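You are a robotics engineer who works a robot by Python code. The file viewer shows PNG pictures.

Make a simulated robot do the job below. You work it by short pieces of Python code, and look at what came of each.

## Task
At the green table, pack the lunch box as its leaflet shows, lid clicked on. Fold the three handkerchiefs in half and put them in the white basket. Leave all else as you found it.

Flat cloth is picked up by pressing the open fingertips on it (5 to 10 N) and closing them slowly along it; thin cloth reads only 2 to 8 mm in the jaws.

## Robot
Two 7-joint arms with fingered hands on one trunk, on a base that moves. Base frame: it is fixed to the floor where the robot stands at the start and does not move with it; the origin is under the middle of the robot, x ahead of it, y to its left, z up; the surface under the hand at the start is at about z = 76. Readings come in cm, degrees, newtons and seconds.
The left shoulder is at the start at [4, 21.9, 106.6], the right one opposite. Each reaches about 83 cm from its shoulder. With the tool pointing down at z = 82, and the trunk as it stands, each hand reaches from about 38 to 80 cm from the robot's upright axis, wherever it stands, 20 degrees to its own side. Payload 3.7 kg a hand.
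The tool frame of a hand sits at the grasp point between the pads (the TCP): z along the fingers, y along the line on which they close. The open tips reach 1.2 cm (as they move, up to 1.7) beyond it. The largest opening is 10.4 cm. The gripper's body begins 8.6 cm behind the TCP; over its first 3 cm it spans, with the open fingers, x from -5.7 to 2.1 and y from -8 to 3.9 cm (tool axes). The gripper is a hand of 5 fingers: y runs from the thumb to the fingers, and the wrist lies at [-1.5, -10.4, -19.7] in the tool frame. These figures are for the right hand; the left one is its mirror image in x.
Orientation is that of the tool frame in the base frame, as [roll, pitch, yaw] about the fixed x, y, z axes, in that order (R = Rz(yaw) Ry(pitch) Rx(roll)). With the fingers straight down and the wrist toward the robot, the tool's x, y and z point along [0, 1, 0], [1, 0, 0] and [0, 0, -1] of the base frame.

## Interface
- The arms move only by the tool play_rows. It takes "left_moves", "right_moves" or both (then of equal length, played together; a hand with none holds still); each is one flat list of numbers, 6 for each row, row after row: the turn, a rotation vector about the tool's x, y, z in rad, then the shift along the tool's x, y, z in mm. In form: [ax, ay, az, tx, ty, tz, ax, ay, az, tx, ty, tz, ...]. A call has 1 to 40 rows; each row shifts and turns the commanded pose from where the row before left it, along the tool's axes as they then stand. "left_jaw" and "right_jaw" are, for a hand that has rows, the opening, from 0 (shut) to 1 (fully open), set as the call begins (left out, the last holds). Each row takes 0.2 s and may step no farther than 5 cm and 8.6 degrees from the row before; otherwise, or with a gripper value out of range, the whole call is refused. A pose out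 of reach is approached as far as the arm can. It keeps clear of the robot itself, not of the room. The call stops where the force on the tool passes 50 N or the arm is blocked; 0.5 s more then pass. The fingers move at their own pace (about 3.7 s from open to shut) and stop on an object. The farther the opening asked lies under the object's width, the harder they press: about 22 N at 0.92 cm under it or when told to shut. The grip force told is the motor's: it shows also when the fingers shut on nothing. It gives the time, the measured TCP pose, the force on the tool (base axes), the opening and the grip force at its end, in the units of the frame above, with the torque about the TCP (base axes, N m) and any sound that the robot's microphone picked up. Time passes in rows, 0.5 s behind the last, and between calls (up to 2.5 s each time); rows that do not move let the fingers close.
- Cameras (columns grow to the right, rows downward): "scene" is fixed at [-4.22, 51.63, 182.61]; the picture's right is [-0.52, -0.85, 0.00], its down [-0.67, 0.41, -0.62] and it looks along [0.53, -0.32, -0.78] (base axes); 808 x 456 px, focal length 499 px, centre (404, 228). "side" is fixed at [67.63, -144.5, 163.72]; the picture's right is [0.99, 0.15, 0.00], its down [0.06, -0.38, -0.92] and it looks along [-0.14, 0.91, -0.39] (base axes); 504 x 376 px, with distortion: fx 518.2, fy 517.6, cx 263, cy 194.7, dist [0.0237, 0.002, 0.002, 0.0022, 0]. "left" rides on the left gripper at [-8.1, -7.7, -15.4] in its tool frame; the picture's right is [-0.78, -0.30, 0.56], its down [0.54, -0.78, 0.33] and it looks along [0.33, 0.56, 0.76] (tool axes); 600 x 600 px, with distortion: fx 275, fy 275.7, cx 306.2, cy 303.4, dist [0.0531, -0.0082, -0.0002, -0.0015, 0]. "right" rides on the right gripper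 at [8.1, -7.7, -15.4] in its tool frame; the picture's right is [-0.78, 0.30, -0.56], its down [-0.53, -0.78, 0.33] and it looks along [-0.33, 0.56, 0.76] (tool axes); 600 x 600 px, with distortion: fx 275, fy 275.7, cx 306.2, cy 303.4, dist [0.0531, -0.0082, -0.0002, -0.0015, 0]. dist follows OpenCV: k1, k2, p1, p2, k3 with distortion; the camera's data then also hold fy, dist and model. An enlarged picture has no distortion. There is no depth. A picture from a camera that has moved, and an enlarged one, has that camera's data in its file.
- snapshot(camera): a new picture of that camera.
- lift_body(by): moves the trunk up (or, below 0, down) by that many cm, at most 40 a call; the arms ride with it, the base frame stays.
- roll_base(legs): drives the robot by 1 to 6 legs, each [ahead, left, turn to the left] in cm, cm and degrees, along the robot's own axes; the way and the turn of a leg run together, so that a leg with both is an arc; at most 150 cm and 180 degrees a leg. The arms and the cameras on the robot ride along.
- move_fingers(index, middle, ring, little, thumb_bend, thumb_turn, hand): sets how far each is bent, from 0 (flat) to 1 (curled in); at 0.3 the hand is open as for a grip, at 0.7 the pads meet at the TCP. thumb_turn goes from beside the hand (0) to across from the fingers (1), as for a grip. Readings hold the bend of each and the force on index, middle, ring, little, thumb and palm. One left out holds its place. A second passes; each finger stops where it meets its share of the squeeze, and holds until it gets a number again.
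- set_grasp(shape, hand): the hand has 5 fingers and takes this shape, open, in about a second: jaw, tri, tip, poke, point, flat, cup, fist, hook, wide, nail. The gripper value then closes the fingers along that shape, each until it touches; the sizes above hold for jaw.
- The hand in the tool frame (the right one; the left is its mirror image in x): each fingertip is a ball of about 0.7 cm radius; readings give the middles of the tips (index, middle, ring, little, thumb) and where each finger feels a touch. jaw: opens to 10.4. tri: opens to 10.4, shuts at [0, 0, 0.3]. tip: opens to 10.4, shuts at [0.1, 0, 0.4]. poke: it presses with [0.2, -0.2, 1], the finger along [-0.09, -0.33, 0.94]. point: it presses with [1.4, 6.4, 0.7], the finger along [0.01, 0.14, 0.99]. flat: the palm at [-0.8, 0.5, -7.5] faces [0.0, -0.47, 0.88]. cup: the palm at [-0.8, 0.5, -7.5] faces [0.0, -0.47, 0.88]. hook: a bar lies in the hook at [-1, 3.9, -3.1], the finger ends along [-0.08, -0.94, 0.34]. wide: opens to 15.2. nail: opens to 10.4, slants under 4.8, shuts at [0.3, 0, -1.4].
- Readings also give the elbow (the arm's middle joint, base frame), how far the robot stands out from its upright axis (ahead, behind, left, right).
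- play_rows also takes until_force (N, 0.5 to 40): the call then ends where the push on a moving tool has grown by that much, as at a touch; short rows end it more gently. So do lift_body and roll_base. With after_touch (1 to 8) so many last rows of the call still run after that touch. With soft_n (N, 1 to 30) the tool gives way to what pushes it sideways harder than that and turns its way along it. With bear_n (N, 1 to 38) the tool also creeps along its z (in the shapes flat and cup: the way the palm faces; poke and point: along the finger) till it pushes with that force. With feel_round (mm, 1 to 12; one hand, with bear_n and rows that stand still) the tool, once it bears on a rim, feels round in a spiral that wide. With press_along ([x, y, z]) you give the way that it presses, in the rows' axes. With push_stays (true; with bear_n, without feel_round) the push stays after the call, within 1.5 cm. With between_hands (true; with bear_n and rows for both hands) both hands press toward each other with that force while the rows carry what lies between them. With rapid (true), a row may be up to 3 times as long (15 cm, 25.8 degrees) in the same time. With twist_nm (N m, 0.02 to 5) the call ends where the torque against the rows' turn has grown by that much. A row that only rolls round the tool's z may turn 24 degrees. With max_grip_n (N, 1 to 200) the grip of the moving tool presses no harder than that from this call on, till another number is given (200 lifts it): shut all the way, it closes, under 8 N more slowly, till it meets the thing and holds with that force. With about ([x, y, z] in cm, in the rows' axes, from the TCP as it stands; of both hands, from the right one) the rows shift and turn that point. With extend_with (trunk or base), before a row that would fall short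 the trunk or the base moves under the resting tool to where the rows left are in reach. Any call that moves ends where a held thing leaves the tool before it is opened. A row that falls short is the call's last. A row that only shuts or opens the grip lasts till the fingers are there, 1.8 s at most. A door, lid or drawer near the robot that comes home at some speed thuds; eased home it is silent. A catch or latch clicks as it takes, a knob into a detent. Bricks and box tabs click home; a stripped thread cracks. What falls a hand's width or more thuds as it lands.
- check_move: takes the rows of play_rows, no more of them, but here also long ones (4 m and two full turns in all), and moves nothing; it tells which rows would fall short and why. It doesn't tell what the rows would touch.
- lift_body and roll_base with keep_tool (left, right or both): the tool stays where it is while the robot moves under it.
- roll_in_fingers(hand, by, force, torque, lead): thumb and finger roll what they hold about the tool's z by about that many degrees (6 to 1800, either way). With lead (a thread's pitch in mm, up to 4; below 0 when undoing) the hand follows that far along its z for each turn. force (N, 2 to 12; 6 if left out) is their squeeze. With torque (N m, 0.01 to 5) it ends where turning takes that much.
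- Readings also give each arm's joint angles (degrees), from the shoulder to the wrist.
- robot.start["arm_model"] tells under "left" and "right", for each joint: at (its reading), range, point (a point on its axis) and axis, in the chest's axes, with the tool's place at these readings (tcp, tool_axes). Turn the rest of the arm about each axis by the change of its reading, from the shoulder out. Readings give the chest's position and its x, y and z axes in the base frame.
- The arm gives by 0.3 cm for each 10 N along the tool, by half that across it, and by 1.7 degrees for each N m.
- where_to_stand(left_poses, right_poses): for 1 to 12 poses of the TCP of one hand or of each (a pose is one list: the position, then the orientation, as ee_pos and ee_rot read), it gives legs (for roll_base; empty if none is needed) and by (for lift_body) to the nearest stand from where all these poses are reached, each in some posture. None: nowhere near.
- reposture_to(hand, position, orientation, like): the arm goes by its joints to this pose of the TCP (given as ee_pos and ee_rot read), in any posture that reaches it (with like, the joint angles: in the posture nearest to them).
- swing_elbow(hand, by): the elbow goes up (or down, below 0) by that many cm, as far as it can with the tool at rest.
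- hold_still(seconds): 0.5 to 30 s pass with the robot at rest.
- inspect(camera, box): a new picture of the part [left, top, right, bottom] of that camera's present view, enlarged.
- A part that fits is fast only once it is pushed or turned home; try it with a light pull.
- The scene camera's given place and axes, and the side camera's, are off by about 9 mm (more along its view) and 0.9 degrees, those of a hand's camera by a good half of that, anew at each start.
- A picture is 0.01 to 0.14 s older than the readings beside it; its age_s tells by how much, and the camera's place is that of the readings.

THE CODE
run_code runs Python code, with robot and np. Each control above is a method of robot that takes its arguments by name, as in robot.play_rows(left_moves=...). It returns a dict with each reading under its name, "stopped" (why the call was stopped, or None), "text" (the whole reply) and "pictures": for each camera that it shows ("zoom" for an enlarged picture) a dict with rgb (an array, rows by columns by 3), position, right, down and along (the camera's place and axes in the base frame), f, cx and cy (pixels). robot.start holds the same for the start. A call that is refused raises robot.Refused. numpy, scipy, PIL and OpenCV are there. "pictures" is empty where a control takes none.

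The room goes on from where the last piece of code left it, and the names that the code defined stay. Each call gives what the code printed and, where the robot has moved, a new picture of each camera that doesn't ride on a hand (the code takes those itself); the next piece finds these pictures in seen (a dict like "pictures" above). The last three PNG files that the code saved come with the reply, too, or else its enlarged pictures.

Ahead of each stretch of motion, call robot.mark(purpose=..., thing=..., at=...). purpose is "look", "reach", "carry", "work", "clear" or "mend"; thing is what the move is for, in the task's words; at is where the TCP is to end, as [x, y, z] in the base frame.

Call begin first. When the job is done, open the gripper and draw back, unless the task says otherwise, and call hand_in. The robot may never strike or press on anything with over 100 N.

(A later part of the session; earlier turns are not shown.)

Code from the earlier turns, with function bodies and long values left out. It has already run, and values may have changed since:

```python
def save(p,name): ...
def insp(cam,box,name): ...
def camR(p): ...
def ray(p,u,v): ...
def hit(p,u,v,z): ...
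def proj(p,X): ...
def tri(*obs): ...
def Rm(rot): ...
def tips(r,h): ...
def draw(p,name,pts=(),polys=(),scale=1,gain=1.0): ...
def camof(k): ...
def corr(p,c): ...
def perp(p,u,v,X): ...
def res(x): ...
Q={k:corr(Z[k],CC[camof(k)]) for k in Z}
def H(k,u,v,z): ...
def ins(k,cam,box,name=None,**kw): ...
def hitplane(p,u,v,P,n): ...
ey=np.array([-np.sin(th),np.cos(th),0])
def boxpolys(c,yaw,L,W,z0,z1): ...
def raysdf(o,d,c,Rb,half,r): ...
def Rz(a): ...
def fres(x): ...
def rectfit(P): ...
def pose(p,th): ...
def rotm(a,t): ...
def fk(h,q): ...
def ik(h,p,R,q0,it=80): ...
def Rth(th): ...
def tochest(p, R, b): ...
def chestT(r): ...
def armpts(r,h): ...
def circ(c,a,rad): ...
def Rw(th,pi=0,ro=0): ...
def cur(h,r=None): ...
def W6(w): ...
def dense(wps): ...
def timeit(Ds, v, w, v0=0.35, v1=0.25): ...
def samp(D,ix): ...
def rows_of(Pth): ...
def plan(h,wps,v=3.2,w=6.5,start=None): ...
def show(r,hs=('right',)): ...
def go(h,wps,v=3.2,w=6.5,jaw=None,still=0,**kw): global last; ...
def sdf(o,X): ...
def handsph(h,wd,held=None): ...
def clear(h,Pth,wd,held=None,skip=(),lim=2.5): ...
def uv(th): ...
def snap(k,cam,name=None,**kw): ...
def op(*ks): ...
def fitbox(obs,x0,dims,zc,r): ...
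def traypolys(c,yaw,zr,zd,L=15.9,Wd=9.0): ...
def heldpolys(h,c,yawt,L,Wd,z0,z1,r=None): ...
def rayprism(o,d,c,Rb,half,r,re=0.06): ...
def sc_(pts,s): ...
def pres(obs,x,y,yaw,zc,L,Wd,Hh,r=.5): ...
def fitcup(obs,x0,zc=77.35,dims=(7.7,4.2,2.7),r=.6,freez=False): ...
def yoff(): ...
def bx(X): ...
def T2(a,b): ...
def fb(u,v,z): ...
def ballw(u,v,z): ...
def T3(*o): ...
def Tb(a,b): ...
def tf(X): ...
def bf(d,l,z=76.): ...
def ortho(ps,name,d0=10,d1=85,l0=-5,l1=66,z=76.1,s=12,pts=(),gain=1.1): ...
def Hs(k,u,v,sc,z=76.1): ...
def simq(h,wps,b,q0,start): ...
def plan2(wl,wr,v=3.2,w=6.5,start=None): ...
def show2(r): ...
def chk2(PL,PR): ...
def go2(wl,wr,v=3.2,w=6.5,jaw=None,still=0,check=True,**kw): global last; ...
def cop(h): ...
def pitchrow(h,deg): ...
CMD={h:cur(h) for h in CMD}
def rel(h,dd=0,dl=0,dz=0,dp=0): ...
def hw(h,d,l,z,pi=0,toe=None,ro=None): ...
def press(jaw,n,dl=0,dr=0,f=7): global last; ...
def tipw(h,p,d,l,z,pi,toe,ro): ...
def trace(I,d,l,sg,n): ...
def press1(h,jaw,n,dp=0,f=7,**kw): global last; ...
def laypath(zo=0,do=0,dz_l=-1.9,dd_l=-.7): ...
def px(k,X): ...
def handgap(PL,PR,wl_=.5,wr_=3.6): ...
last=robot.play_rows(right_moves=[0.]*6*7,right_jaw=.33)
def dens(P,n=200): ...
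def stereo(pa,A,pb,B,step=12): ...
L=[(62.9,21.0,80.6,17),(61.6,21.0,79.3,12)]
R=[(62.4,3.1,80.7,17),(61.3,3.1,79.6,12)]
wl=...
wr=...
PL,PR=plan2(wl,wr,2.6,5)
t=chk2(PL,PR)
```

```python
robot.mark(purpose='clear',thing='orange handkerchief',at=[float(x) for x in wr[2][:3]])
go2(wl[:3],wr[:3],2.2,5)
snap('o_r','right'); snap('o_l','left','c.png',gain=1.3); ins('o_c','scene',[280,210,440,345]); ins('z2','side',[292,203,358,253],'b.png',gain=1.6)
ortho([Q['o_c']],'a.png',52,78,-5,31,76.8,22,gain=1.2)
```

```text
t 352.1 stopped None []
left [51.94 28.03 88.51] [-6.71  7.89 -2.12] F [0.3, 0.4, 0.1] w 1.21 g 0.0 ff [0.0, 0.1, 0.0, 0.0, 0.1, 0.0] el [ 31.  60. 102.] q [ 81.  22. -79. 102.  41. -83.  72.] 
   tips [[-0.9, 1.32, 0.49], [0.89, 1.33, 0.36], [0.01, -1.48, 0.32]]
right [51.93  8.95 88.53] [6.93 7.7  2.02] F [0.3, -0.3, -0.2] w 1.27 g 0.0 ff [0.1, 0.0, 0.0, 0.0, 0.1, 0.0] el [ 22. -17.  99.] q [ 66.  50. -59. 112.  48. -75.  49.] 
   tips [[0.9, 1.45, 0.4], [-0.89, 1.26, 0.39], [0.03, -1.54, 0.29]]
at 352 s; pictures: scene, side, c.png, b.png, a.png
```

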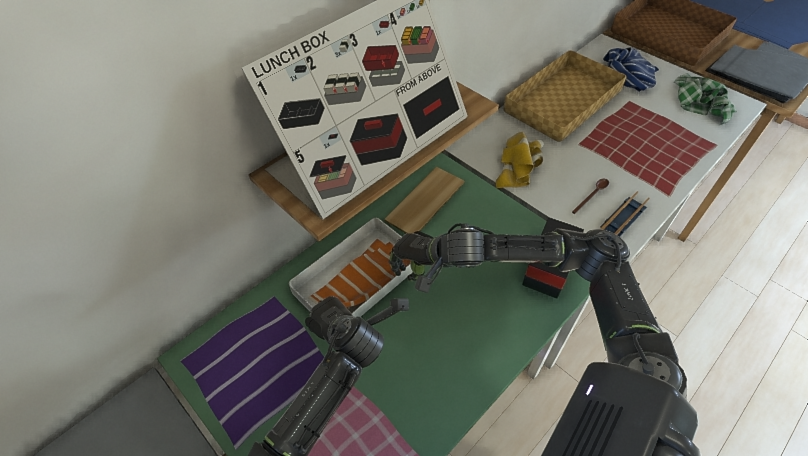

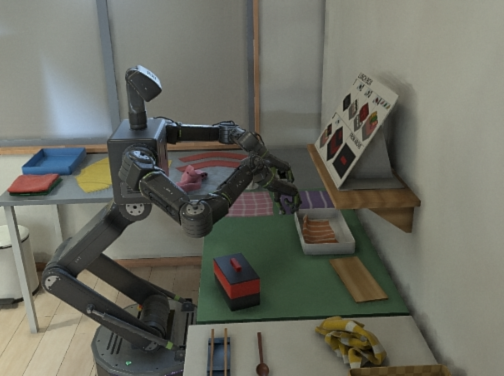

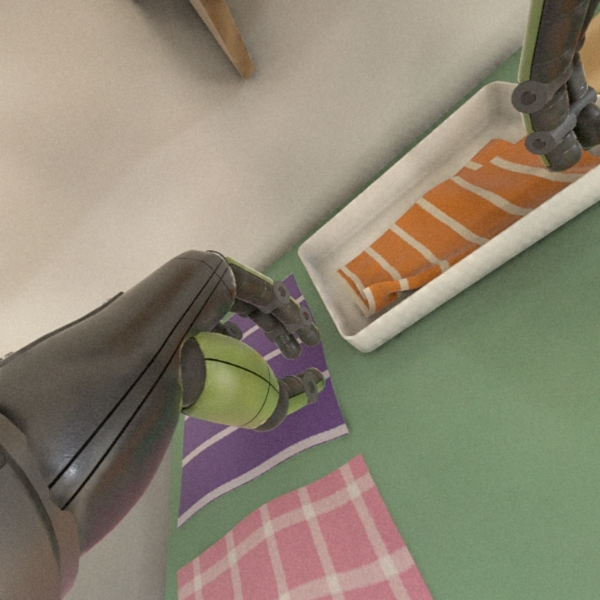

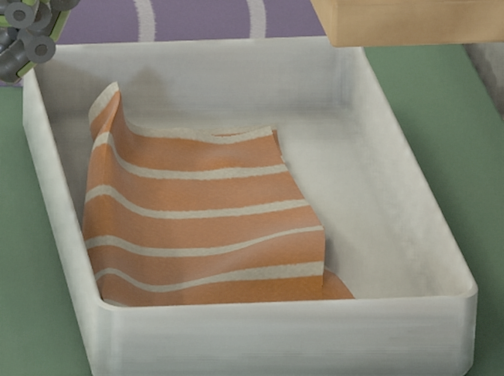

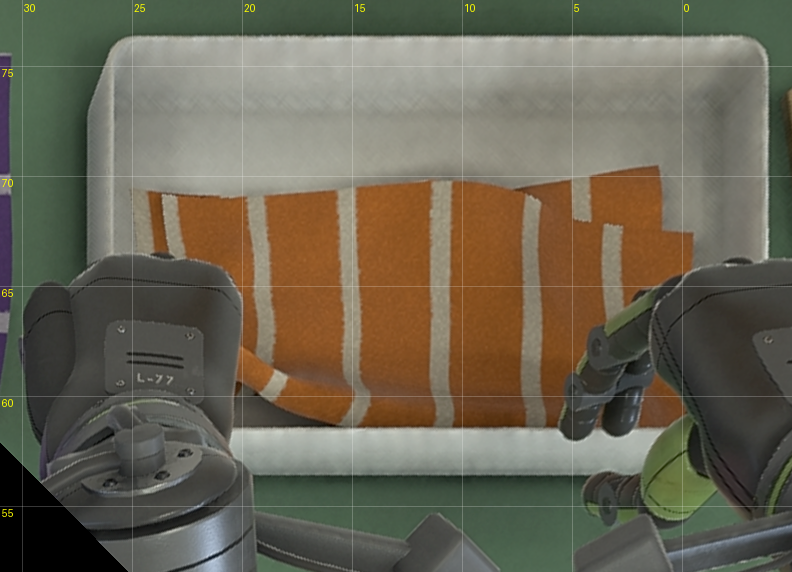

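```python
wl=[hw('left',44,41,88.3,7,7,2),hw('left',37,53.3,84,3,6,1.5)]
wr=[hw('right',44,22,88.3,7,7,2),hw('right',37,34.3,84.3,3,6,1.5)]
PL,PR=plan2(wl,wr,3,5); clear('right',PR,5,lim=5); clear('left',PL,5,lim=5)
A=np.r_[PL,[hw('left',37,53.3,80,1,6,1.5),hw('left',37,53.3,77,.3,6,1.5)]]; B=np.r_[PR,[hw('right',37,34.3,80,1,6,1.5),hw('right',37,34.3,77.3,.3,6,1.5)]]
print(chk2(A,B))
```

```text
12 rows {}
12 rows {}
every row is in reach
at 352 s; pictures: scene, side
```

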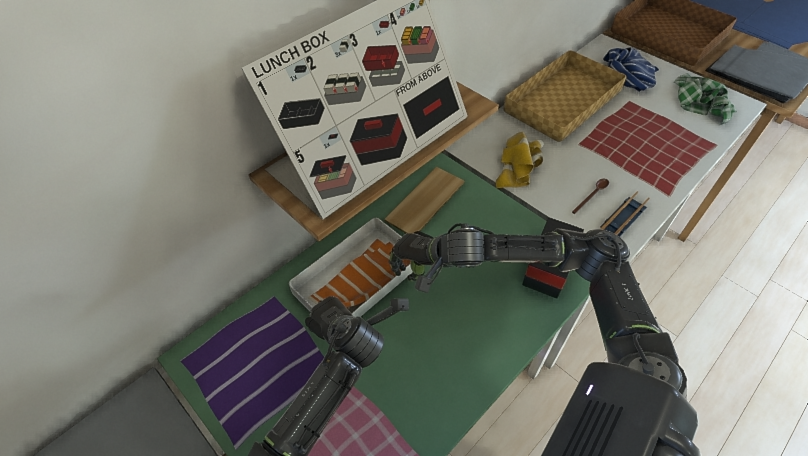

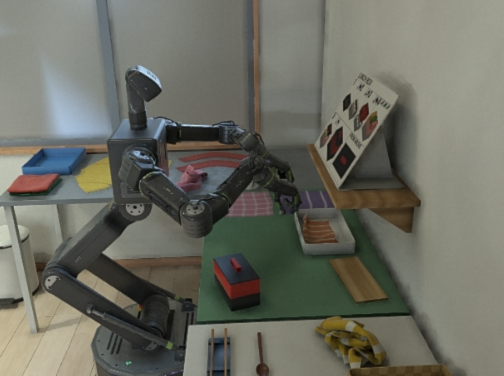

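```python
robot.mark(purpose='reach',thing='pink handkerchief',at=bf(37,34.3,77.5).tolist())
go2(wl,wr,3,5,jaw=.55)
snap('p_r','right'); snap('p_l','left'); ins('o_c','scene',[280,210,440,345])
ortho([Q['p_r']],'a.png',20,54,27,61,76.25,24,gain=1.4)
ortho([Q['p_l']],'b.png',20,54,27,61,76.25,24,gain=1.2)
ortho([Q['o_c']],'c.png',52,78,-5,31,76.8,22,gain=1.2)
```

```text
t 355.6 stopped None []
left [37.01 53.24 83.94] [-6.31  3.1  -1.7 ] F [0.3, 0.4, -0.1] w 5.58 g 0.1 ff [0.0, 0.0, 0.0, 0.0, 0.1, 0.0] el [  9.  81. 104.] q [ 69.  79. -76. 139.  48. -65.  62.] 
   tips [[-0.82, 3.5, 0.37], [0.83, 3.47, 0.39], [-0.04, -3.7, 0.36]]
right [36.92 34.26 84.33] [6.22 3.2  1.5 ] F [0.4, 0.1, -0.3] w 5.67 g 0.1 ff [0.1, 0.1, 0.1, 0.0, 0.1, 0.0] el [32.  3. 97.] q [  72.   10.  -81.  119.   36. -105.   90.] 
   tips [[0.92, 3.49, 0.42], [-0.89, 3.52, 0.39], [-0.01, -3.69, 0.3]]
at 356 s; pictures: scene, side, a.png, b.png, c.png
```

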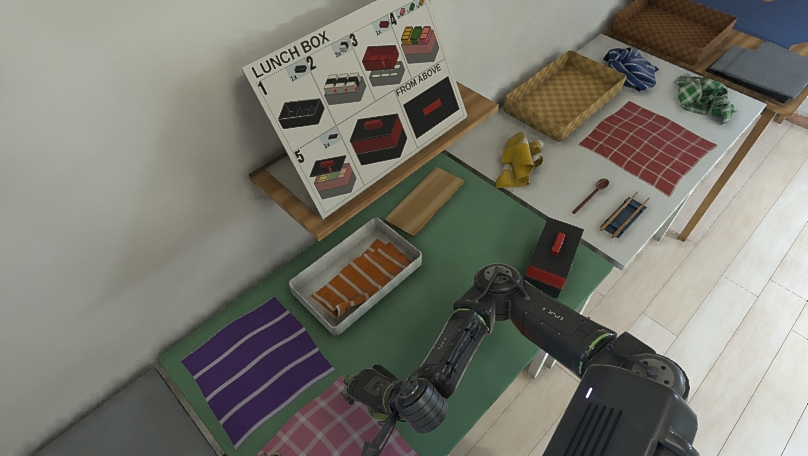

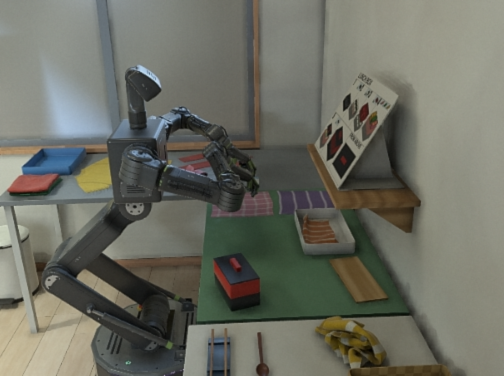

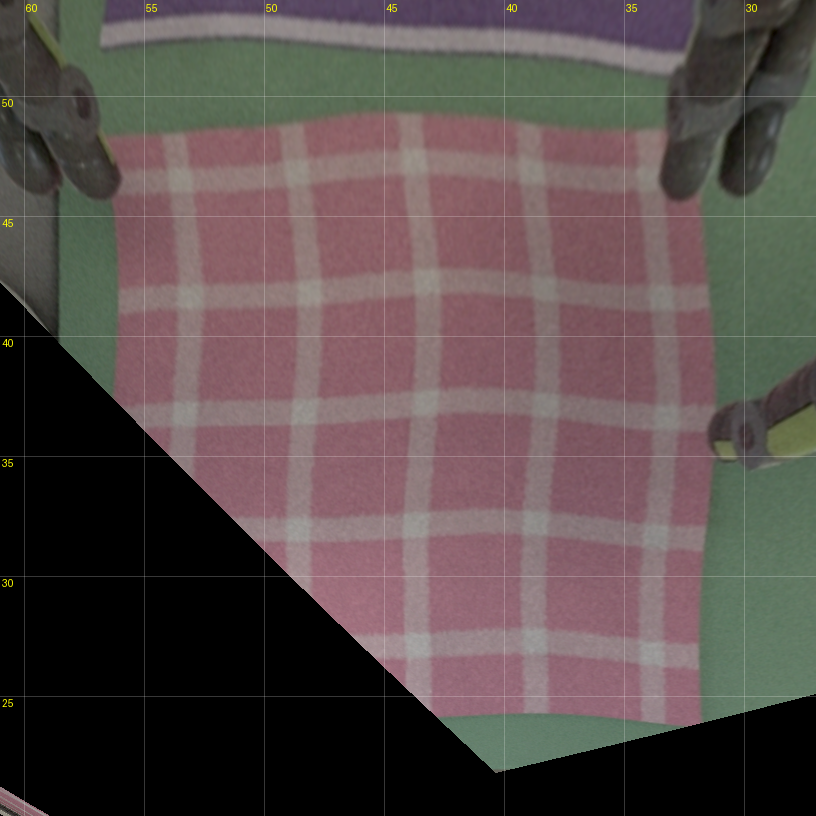

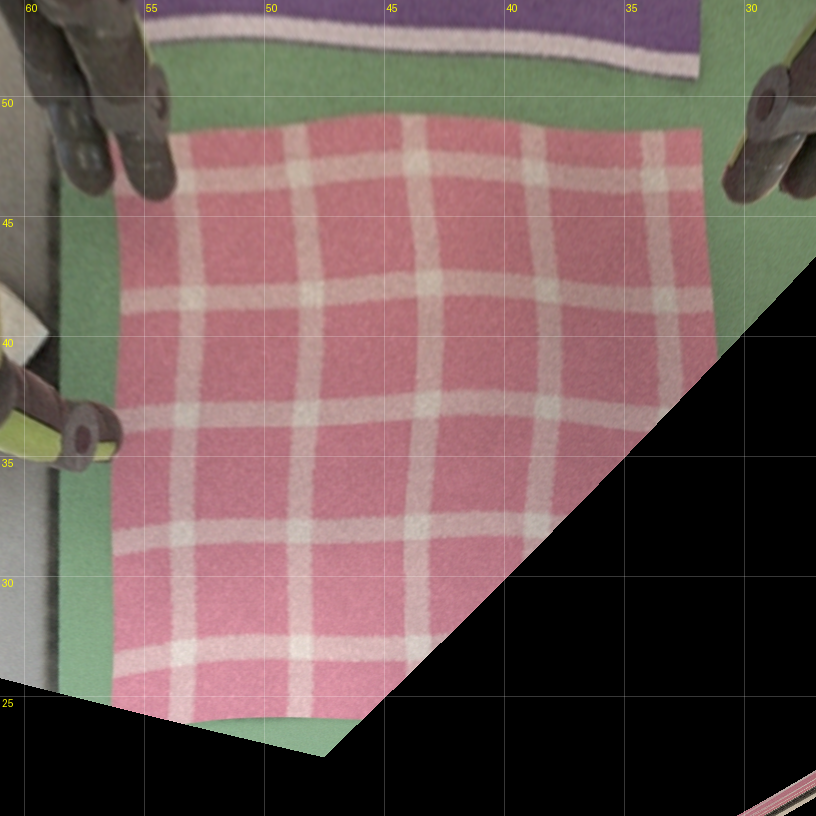

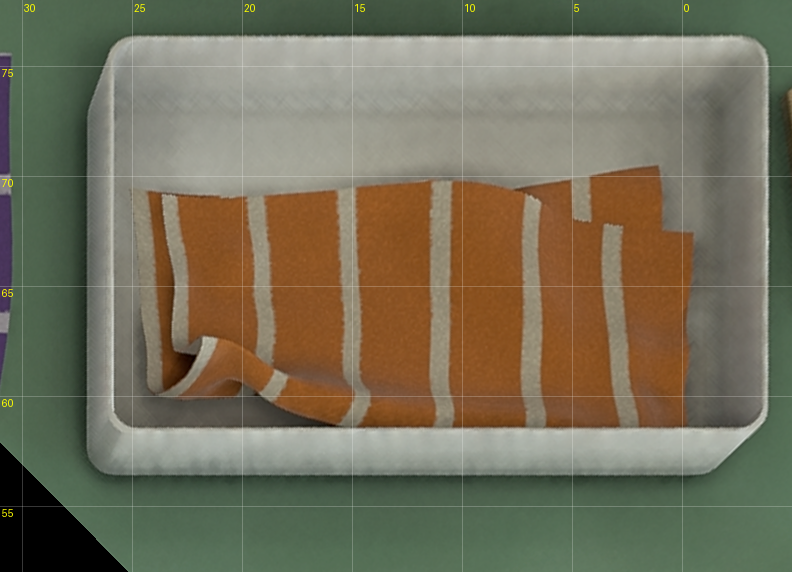

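```python
robot.mark(purpose='reach',thing='pink handkerchief',at=bf(37.4,34.2,77.4).tolist())
go2([hw('left',37.4,53.2,79.5,.5,6,1.2),hw('left',37.4,53.2,77.75,.3,6,1.2)],[hw('right',37.4,34.2,79.8,.6,6,1.2),hw('right',37.4,34.2,77.95,.4,6,1.2)],1.5,3,still=2)
F0={h:cop(h) for h in('left','right')}; print(F0)
press(None,8,0,0,9)
```

```text
t 357.5 stopped None []
left [37.36 53.15 77.69] [-5.99  0.4  -1.3 ] F [0.3, 0.2, 0.4] w 5.58 g 0.0 ff [0.1, 0.0, 0.0, 0.0, 0.1, 0.0] el [ 11.  80. 102.] q [ 62.  75. -81. 134.  39. -62.  65.] 
   tips [[-0.82, 3.5, 0.37], [0.83, 3.47, 0.39], [-0.04, -3.7, 0.36]]
right [37.33 34.12 77.98] [5.78 0.8  1.1 ] F [0.1, 0.3, -0.3] w 5.67 g 0.1 ff [0.0, 0.0, 0.1, 0.0, 0.0, 0.1] el [31.  2. 96.] q [ 70.  11. -89. 114.  33. -97.  93.] 
   tips [[0.92, 3.49, 0.42], [-0.89, 3.52, 0.39], [-0.01, -3.69, 0.3]]
{'left': (array([ 0.09,  0.43, -0.16]), array([ 0.08, -0.01,  0.02])), 'right': (array([0.08, 0.3 , 0.24]), array([ 0.01, -0.03,  0.01]))}
t 359.5 stopped None []
left [37.43 53.09 77.04] [-6.09  0.4  -1.2 ] F [0.2, 1.2, 10.3] w 5.8 g 0.1 ff [0.1, 0.0, 0.1, 0.0, 0.5, 0.0] el [ 11.  80. 102.] q [ 61.  74. -81. 133.  38. -61.  65.] 
   tips [[-0.82, 3.5, 0.37], [0.8, 3.59, 0.38], [0.08, -3.71, 0.31]]
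right [37.34 34.2  77.38] [5.79 0.7  1.  ] F [0.0, -1.1, 8.7] w 5.7 g 0.2 ff [0.1, 0.0, 0.0, 0.0, 0.0, 0.0] el [31.  2. 95.] q [ 69.  11. -90. 114.  32. -96.  92.] 
   tips [[0.92, 3.49, 0.42], [-0.88, 3.64, 0.38], [-0.01, -3.69, 0.3]]
left dF [ 0.98  0.08 -6.54] dM [0.33 0.05 0.04] cop y -5.0
right dF [-0.58 -0.19 -6.92] dM [ 0.   -0.01 -0.05] cop y -0.1
at 360 s; pictures: scene, side
```

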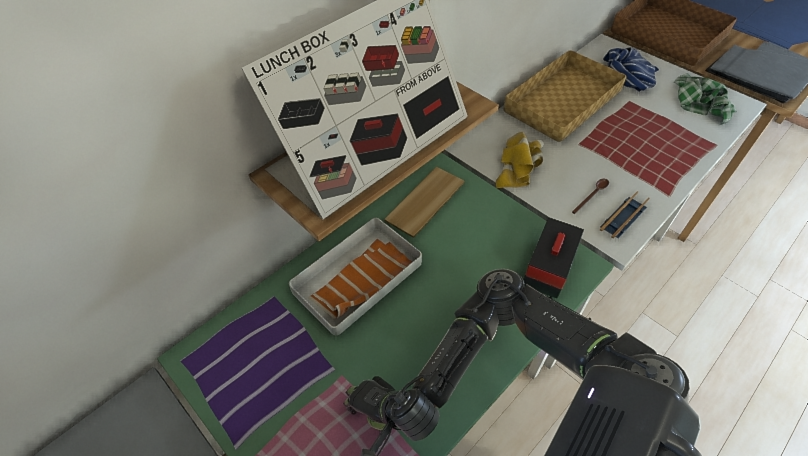

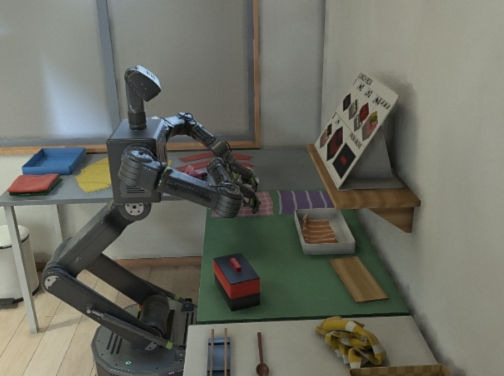

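```python
press(None,3,-.6,0,9)
cl=100*(cop('left')[1][0]-F0['left'][1][0])/-last['left_ft_force'][2]; cr=100*(cop('right')[1][0]-F0['right'][1][0])/-last['right_ft_force'][2]; print(cl,cr)
if abs(cl)<2.2 and abs(cr)<2.2:
    robot.mark(purpose='work',thing='pink handkerchief',at=CMD['right'][:3].tolist())
    press(.22,7,0,0,9)
    snap('p_r','right','a.png',gain=1.5); snap('p_l','left','b.png',gain=1.2); ins('z2','side',[225,185,285,225],'c.png',gain=1.5)
```

```text
t 360.4 stopped None []
left [37.45 53.07 77.05] [-6.09  0.3  -1.3 ] F [0.5, 1.2, 9.4] w 5.74 g 0.1 ff [0.1, 0.1, 0.0, 0.0, 0.0, 0.0] el [ 11.  80. 102.] q [ 61.  74. -81. 133.  38. -61.  65.] 
   tips [[-0.82, 3.5, 0.37], [0.8, 3.59, 0.38], [-0.02, -3.72, 0.3]]
right [37.34 34.2  77.4 ] [5.79 0.8  1.  ] F [-0.2, -1.3, 10.4] w 5.7 g 0.1 ff [0.1, 0.0, 0.1, 0.1, 0.0, 0.0] el [31.  2. 95.] q [ 69.  11. -90. 114.  32. -96.  92.] 
   tips [[0.92, 3.49, 0.42], [-0.88, 3.64, 0.38], [-0.01, -3.69, 0.3]]
left dF [ 0.84  0.21 -8.53] dM [-0.02 -0.    0.13] cop y 0.2
right dF [-0.92 -0.83 -9.6 ] dM [ 0.08 -0.04 -0.04] cop y -0.8
0.17993575836501174 -0.7394655613467122
t 362.7 stopped None []
left [37.66 53.19 76.95] [-5.69  0.6  -1.3 ] F [2.7, 3.2, 10.0] w 1.12 g 0.7 ff [1.2, 0.0, 0.0, 0.0, 0.6, 0.0] el [ 11.  80. 102.] q [ 61.  74. -81. 133.  38. -61.  66.] 
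   tips [[-0.74, 0.74, 0.25], [0.96, 1.11, 0.34], [-0.1, -1.06, 0.1]]
right [37.64 34.16 77.3 ] [5.78 1.   1.4 ] F [4.6, -0.5, 11.3] w 1.12 g 0.5 ff [0.0, 0.0, 0.1, 0.0, 0.1, 0.0] el [31.  2. 95.] q [ 69.  11. -90. 114.  31. -96.  92.] 
   tips [[0.87, 0.92, 0.38], [-0.86, 1.06, 0.3], [0.0, -0.98, 0.16]]
left dF [ 1.68  1.5  -7.66] dM [-0.16 -0.07 -0.05] cop y 2.1
right dF [-0.92  2.61 -8.62] dM [-0.07  0.02  0.03] cop y 0.8
at 363 s; pictures: scene, side, a.png, b.png, c.png
```

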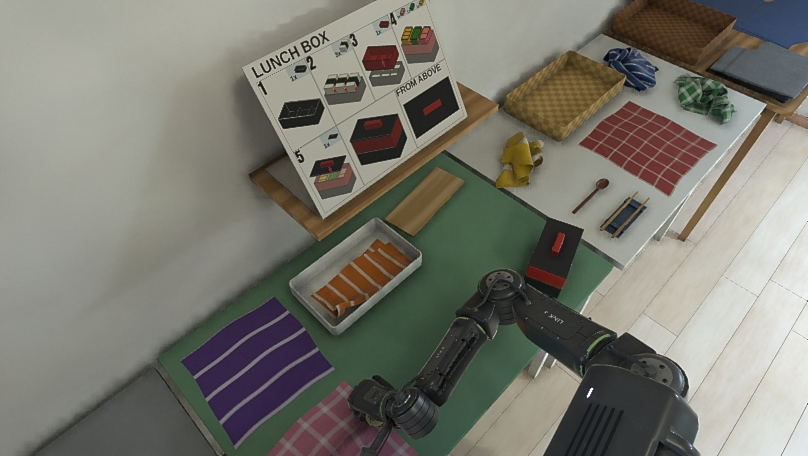

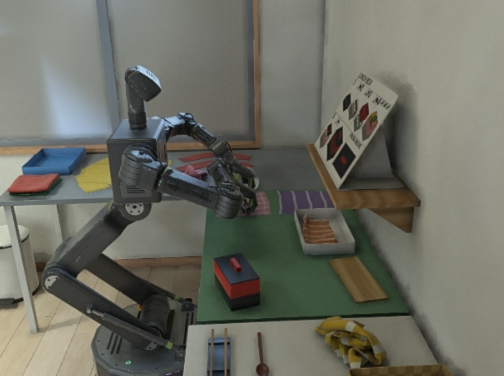

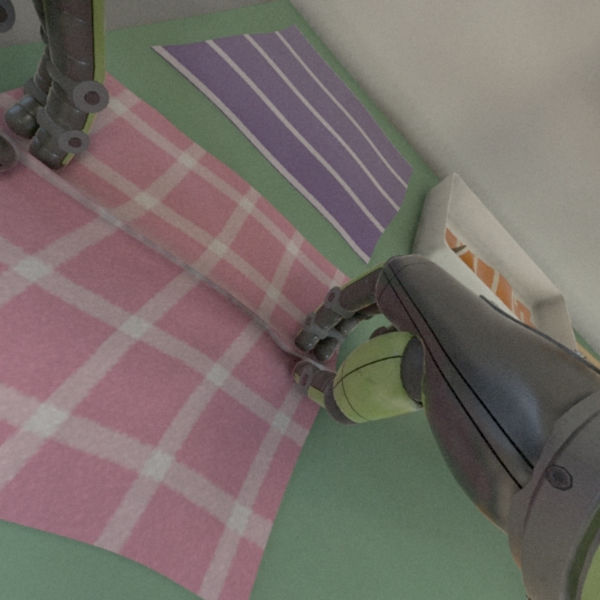

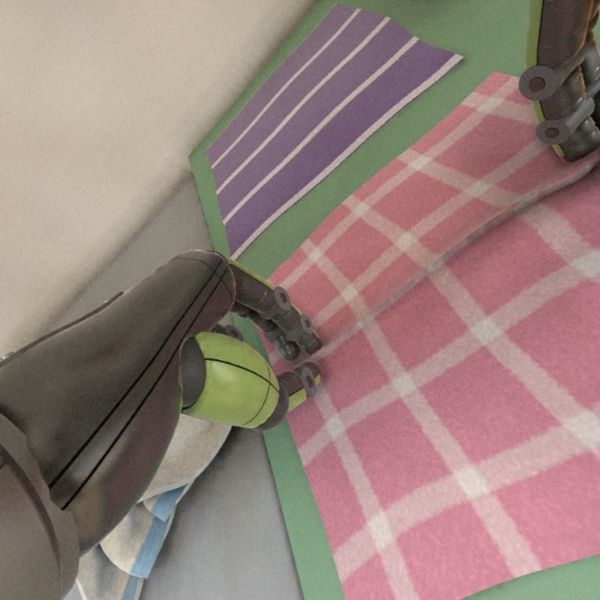

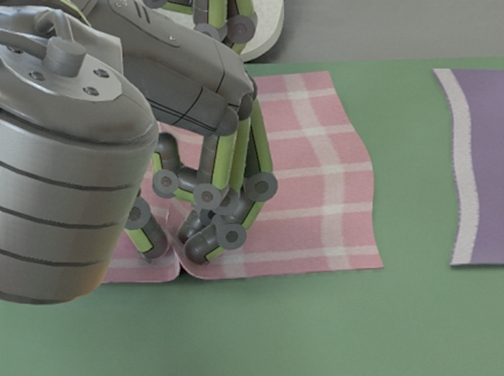

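```python
press(0,7,0,0,7)
ins('z1','right',[0,70,140,210],'a.png',gain=1.7); ins('z3','left',[470,80,600,210],'b.png',gain=1.4); ins('z2','side',[234,203,262,224],'c.png',gain=1.6)
```

```text
t 364.8 stopped None []
left [37.46 53.1  77.05] [-5.8  0.2 -1.4] F [0.8, 1.7, 6.9] w 0.0 g 21.7 ff [0.5, 0.0, 0.0, 0.0, 0.0, 0.0] el [ 11.  80. 102.] q [ 61.  74. -81. 133.  38. -61.  66.] 
   tips [[-1.14, 0.38, 0.37], [0.94, 0.16, 0.14], [-0.3, -0.57, 0.2]]
right [37.49 34.26 77.28] [5.98 0.7  1.6 ] F [1.4, 1.3, 7.7] w 0.15 g 21.7 ff [1.3, 0.0, 0.0, 0.0, 0.1, 0.0] el [31.  2. 95.] q [ 69.  11. -90. 114.  32. -96.  92.] 
   tips [[1.35, 0.34, 0.36], [-0.7, 0.51, 0.22], [0.18, -0.54, 0.15]]
left dF [-0.53  1.36 -7.37] dM [-0.04 -0.03 -0.04] cop y 0.5
right dF [ 1.53  2.67 -7.28] dM [-0.03  0.09  0.02] cop y 0.5
at 365 s; pictures: scene, side, a.png, b.png, c.png
```

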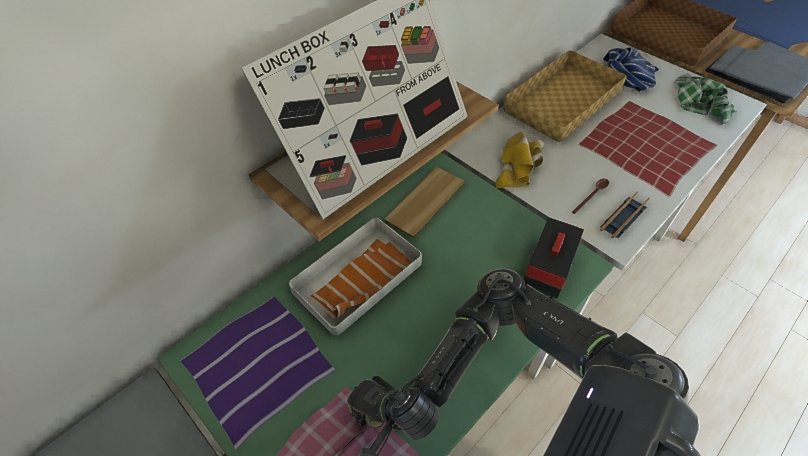

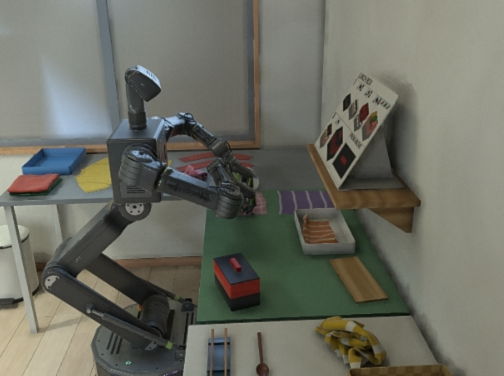

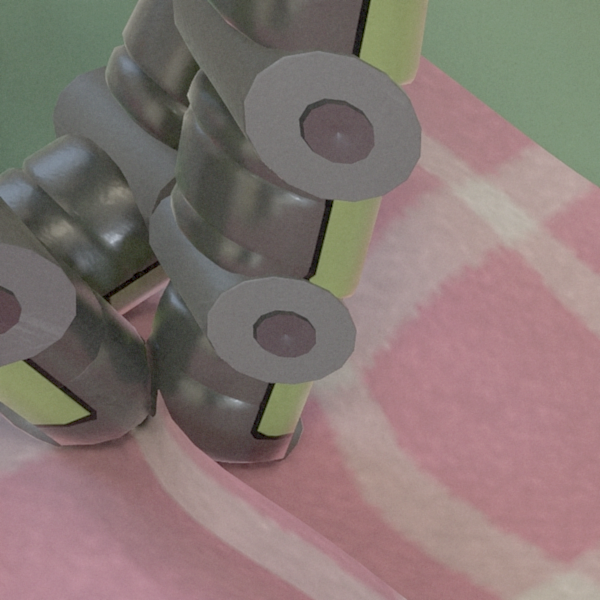

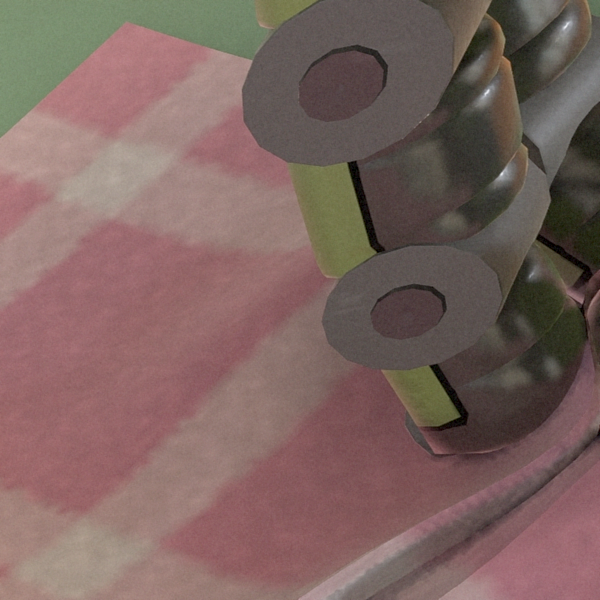

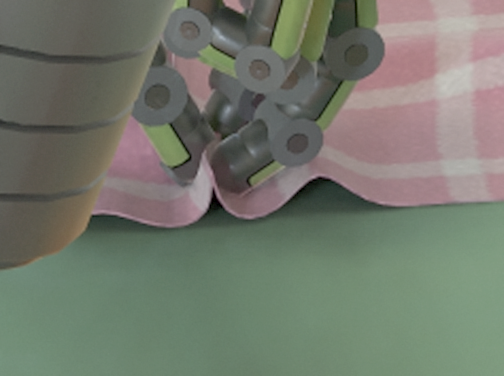

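```python
robot.mark(purpose='carry',thing='pink handkerchief',at=bf(37.6,34.3,82.3).tolist())
go2([hw('left',37.5,53.0,79,1,6,1.5),hw('left',37.6,52.75,82,3,6.5,2)],[hw('right',37.5,34.3,79.3,1,6,1.5),hw('right',37.6,34.35,82.3,3,6.5,2)],v=.9)
snap('p_r','right','a.png',gain=1.5); snap('p_l','left','b.png',gain=1.2); ins('z2','side',[222,183,282,228],'c.png',gain=1.5)
```

```text
t 366.9 stopped None []
left [37.54 52.73 81.65] [-6.82  2.3  -2.  ] F [0.4, -1.1, 0.0] w 0.0 g 22.1 ff [0.0, 0.1, 0.1, 0.0, 0.0, 0.0] el [ 10.  80. 103.] q [ 65.  77. -77. 137.  45. -64.  63.] 
   tips [[-1.04, 0.42, 0.53], [1.0, -0.03, 0.14], [-0.34, -0.37, 0.16]]
right [37.48 34.35 81.85] [6.43 2.5  1.6 ] F [0.0, 1.7, -0.6] w 0.0 g 22.1 ff [0.0, 0.1, 0.1, 0.0, 0.1, 0.1] el [32.  2. 97.] q [  72.   10.  -85.  117.   35. -101.   91.] 
   tips [[0.77, 0.49, 0.57], [-0.75, 0.2, 0.29], [0.16, -0.53, 0.18]]
at 367 s; pictures: scene, side, a.png, b.png, c.png
```

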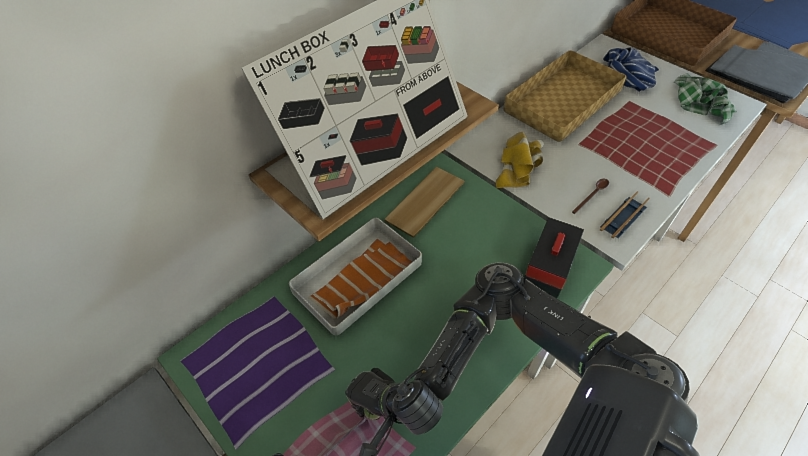

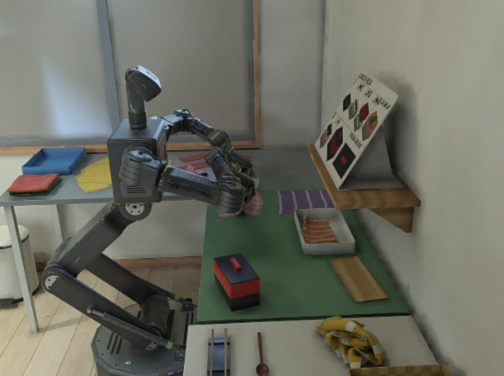

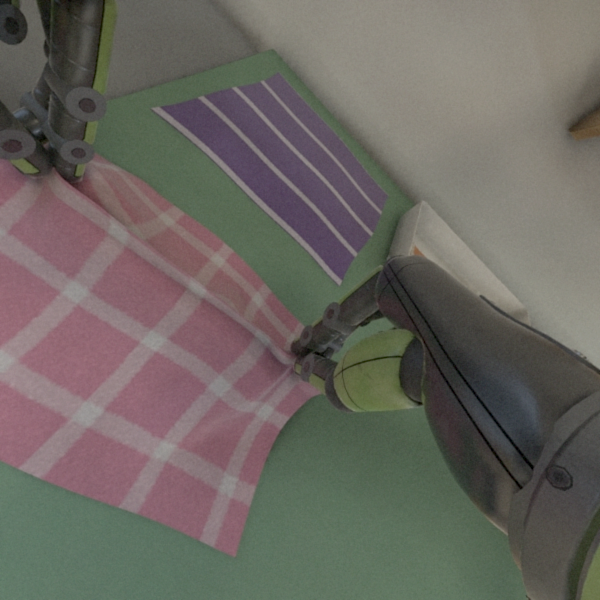

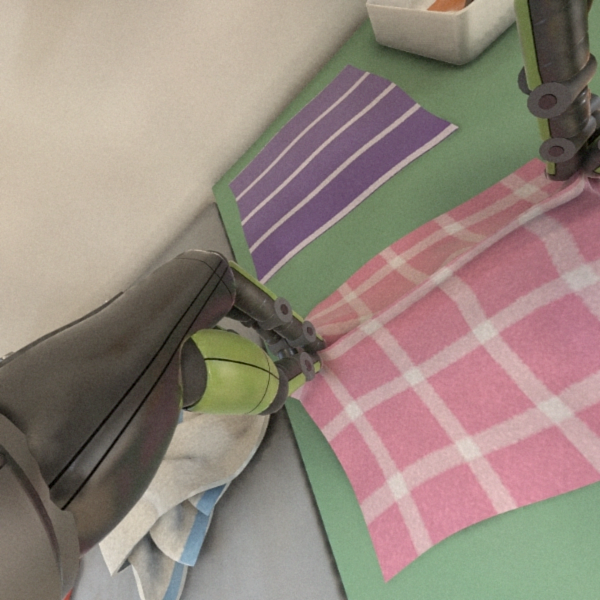

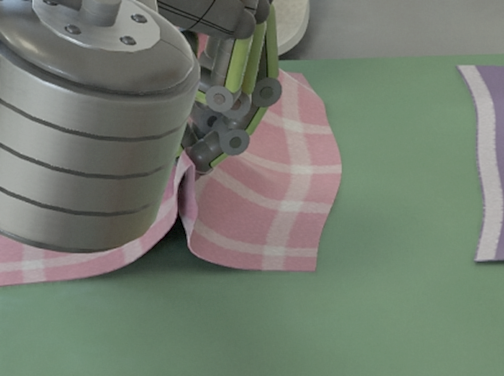

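```python
wl=[hw('left',37.7,52.45,85,8,7.5,2.5),hw('left',38.3,51.8,90.8,17,7.5,2.5),hw('left',43,39,94.2,27,7,2),hw('left',51,21.1,94.9,35,7,2)]
wr=[hw('right',37.7,34.6,85.3,8,7.5,2.5),hw('right',38.3,33.95,91.2,17,7.5,2.5),hw('right',43,21.15,94.6,27,7,2),hw('right',51,3.25,95.3,35,7,2)]
PL,PR=plan2(wl,wr,2.2,4); handgap(PL,PR,.5,.5); print(chk2(PL,PR)); print(np.linalg.norm(PL[:,:3]-PR[:,:3],axis=1).round(1))
robot.mark(purpose='carry',thing='pink handkerchief',at=[float(x) for x in wr[-1][:3]])
go2(wl,wr,2.2,4,still=1)
ins('z2','side',[265,192,315,246],'a.png',gain=1.5); snap('p_r','right','b.png',gain=1.6); snap('p_l','left','c.png',gain=1.3); ins('o_c','scene',[300,220,460,360])
```

```text
hand gap (0.32, 0, 12, 12)
left hand would fall short: row 5, 6 (row 5: joint 4 at its end (1 is at the shoulder); short by 1.5 cm and 3.0 degrees; the last pose is in reach with the trunk moved by -5.0 cm; with extend_with the robot looks for a place from which the rows are in reach)
[18.4 18.2 17.9 17.8 17.8 17.9 17.9 17.9 17.9 17.9 17.9 17.9 17.9 17.9 17.9 17.9 17.9 17.9 17.9 17.9 17.9 17.9 17.9]
Traceback (most recent call last):
  File "code174", line 5, in <module>
    go2(wl,wr,2.2,4,still=1)
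    ~~~^^^^^^^^^^^^^^^^^^^^^
  File "code88", line 21, in go2
    t=chk2(PL,PR); assert t.startswith('every row'),t
                          ~~~~~~~~~~~~^^^^^^^^^^^^^
AssertionError: left hand would fall short: row 5, 6 (row 5: joint 4 at its end (1 is at the shoulder); short by 1.5 cm and 3.0 degrees; the last pose is in reach with the trunk moved by -5.0 cm; with extend_with the robot looks for a place from which the rows are in reach)
at 367 s; pictures: scene, side
```

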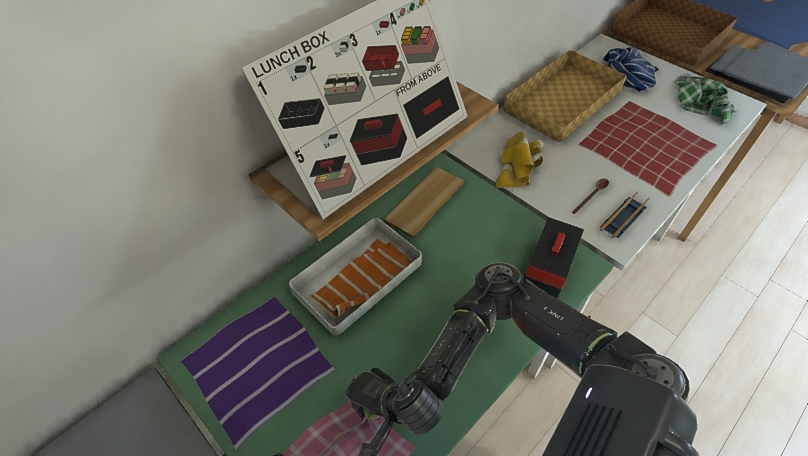

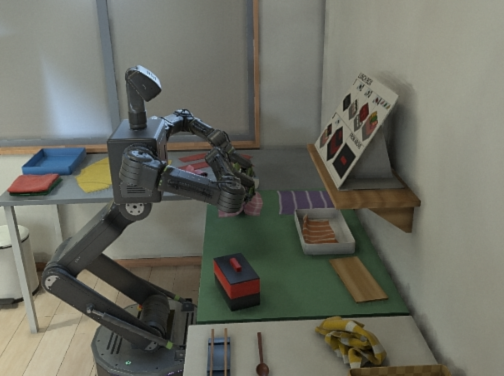

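```python
wl=[hw('left',38.3,52.45,85,5,7.5,3.3),hw('left',40.8,51.8,90.8,9,7.5,3.3),hw('left',46,39,94.2,21,7,2.5),hw('left',51,21.1,94.9,35,7,2)]
wr=[hw('right',38.3,34.6,85.3,5,7.5,3.3),hw('right',40.8,33.95,91.2,9,7.5,3.3),hw('right',46,21.15,94.6,21,7,2.5),hw('right',51,3.25,95.3,35,7,2)]
PL,PR=plan2(wl,wr,2.2,4); handgap(PL,PR,.5,.5); print(chk2(PL,PR)); clear('right',PR,.5,skip=('table',),lim=5); clear('left',PL,.5,skip=('table',),lim=5)
robot.mark(purpose='carry',thing='pink handkerchief',at=[float(x) for x in wr[-1][:3]])
go2(wl,wr,2.2,4,still=1)
ins('z2','side',[265,192,315,246],'a.png',gain=1.5); snap('p_r','right','b.png',gain=1.6); snap('p_l','left','c.png',gain=1.3); ins('o_c','scene',[300,220,460,360])
```

```text
hand gap (0.32, 0, 12, 12)
every row is in reach
22 rows {}
22 rows {}
t 372.6 stopped None []
left [50.99 21.03 94.48] [-6.93 34.58 -2.06] F [0.4, 0.6, 0.2] w 0.0 g 22.3 ff [0.0, 0.0, 0.0, 0.0, 0.0, 0.0] el [ 33.  55. 101.] q [ 80.  12. -83. 110.  11. -90.  84.] 
   tips [[-0.88, 0.47, 0.44], [0.84, -0.1, 0.1], [-0.27, -0.3, 0.18]]
right [50.98  3.24 94.91] [ 7.03 34.79  1.7 ] F [-0.3, 0.3, -0.5] w 0.0 g 22.2 ff [0.0, 0.0, 0.0, 0.0, 0.0, 0.0] el [ 13. -24. 104.] q [ 74.  73. -74. 127.  24. -50.  71.] 
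   tips [[0.91, 0.34, 0.42], [-0.8, 0.16, 0.32], [0.22, -0.57, 0.33]]
at 373 s; pictures: scene, side, a.png, b.png, c.png
```

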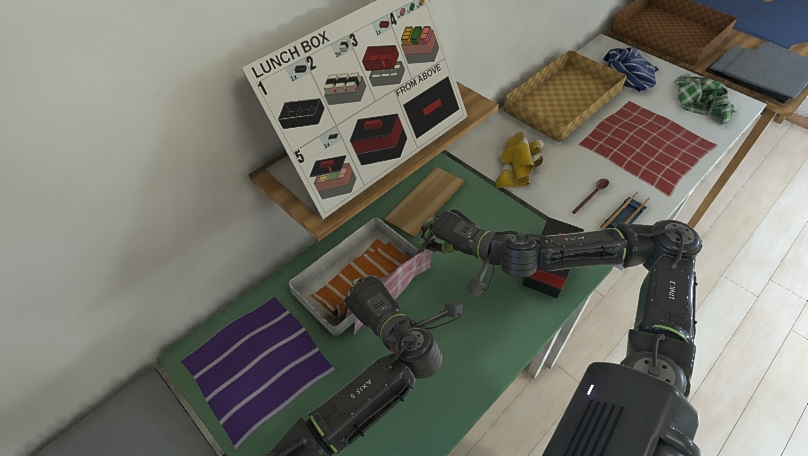

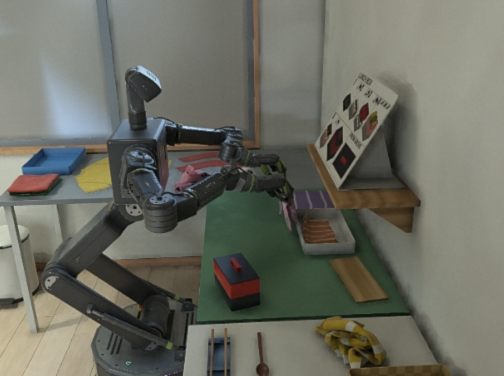

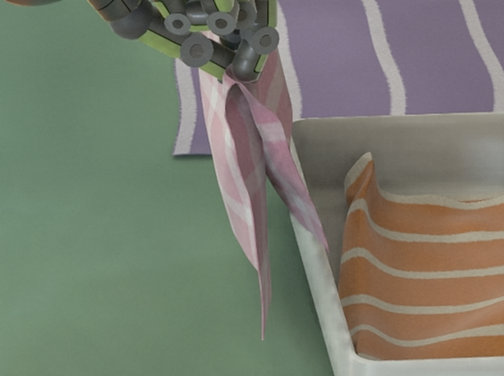

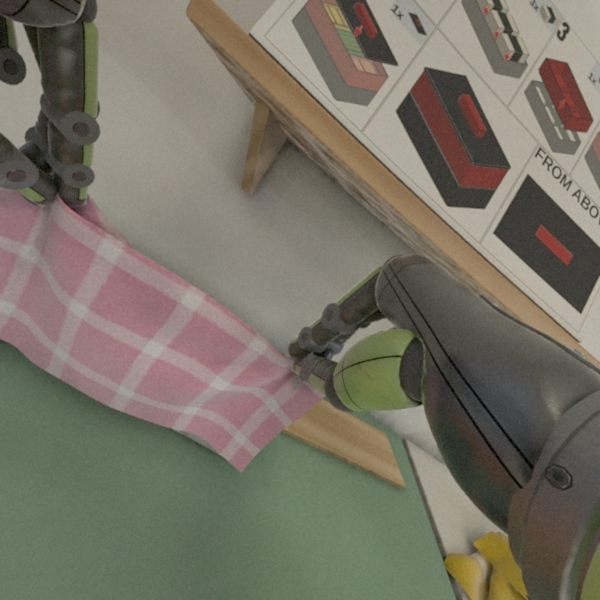

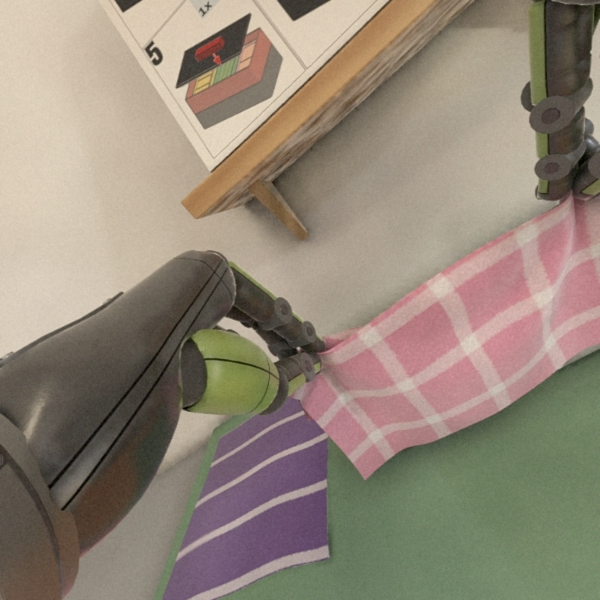

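```python
draw(Q['o_c'],'a.png',gain=1.2)
for nm,o in dict(NR=[(Q['p_r'],241,472),(Q['z2'],264,340)],NL=[(Q['p_l'],365,481),(Q['o_c'],316,374)],cre=[(Q['p_r'],324,399),(Q['z2'],228,86)]).items():
    X,e=tri(*o); print(nm,tf(X),e)
o,dv=ray(Q['z2'],329,252)
for l in(-1,0,1,2): t=(l-o@ey)/(dv@ey); print('FR',tf(o+t*dv))
ins('z5','side',[276,200,306,240],'b.png',gain=1.5)
```

```text
NR [52.35  0.23 80.93] [0.1 0.1]
NL [52.5  24.78 80.28] [0.09 0.09]
cre [50.21  1.04 93.82] [0.36 0.36]
FR [55.18 -1.   86.15]
FR [55.32 -0.   85.65]
FR [55.46  1.   85.15]
FR [55.61  2.   84.65]
at 373 s; pictures: a.png, b.png
```

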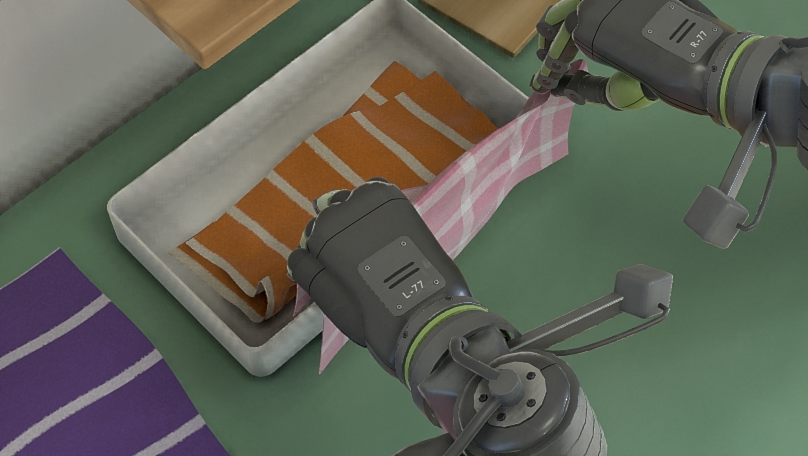

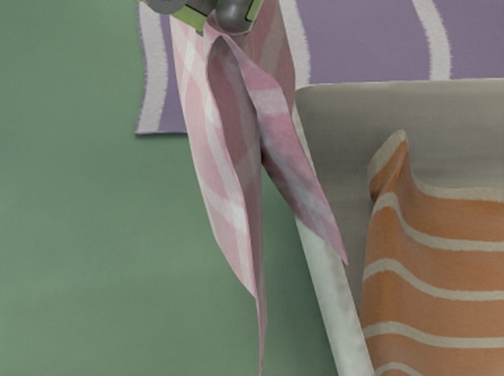

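```python
wl=[hw('left',55.5,21.0,95.2,38,7,2),hw('left',59.3,21.0,94.0,39,7,2),hw('left',64.3,21.0,92.1,38,7,2),hw('left',70.7,21.0,91.2,33,7,2)]
wr=[hw('right',55.5,3.2,95.3,38,7,2),hw('right',59.3,3.2,94.0,39,7,2),hw('right',64.3,3.2,92.1,38,7,2),hw('right',70.7,3.2,91.2,33,7,2)]
PL,PR=plan2(wl,wr,1.7,4); clear('right',PR,.5,skip=('table',),lim=4); clear('left',PL,.5,skip=('table',),lim=4)
robot.mark(purpose='carry',thing='pink handkerchief',at=[float(x) for x in wr[-1][:3]])
go2(wl,wr,1.7,4,still=1)
ins('z2','side',[305,200,365,250],'a.png',gain=1.6); snap('o_r','right','b.png',gain=1.6); snap('o_l','left','c.png',gain=1.3)
```

```text
14 rows {'shelf': (2.24, 'sph9', 'row10.0')}
14 rows {'shelf': (2.25, 'sph9', 'row10.0')}
t 376.2 stopped None []
left [70.61 20.87 90.52] [-7.17 32.79 -1.9 ] F [0.4, 0.4, -0.2] w 0.0 g 22.8 ff [0.0, 0.0, 0.1, 0.1, 0.0, 0.1] el [ 33.  49. 102.] q [ 81.   1. -83.  57.  16. -50.  73.] 
   tips [[-0.88, 0.47, 0.44], [0.93, 0.0, 0.05], [-0.27, -0.3, 0.18]]
right [70.74  3.27 90.8 ] [ 7.34 32.59  1.78] F [-0.2, 0.0, -0.3] w 0.0 g 22.2 ff [0.0, 0.1, 0.0, 0.0, 0.0, 0.1] el [ 25. -15. 103.] q [ 82.  44. -85.  76.  36. -28.  55.] 
   tips [[0.91, 0.34, 0.42], [-0.8, 0.16, 0.32], [0.22, -0.57, 0.33]]
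at 377 s; pictures: scene, side, a.png, b.png, c.png
```

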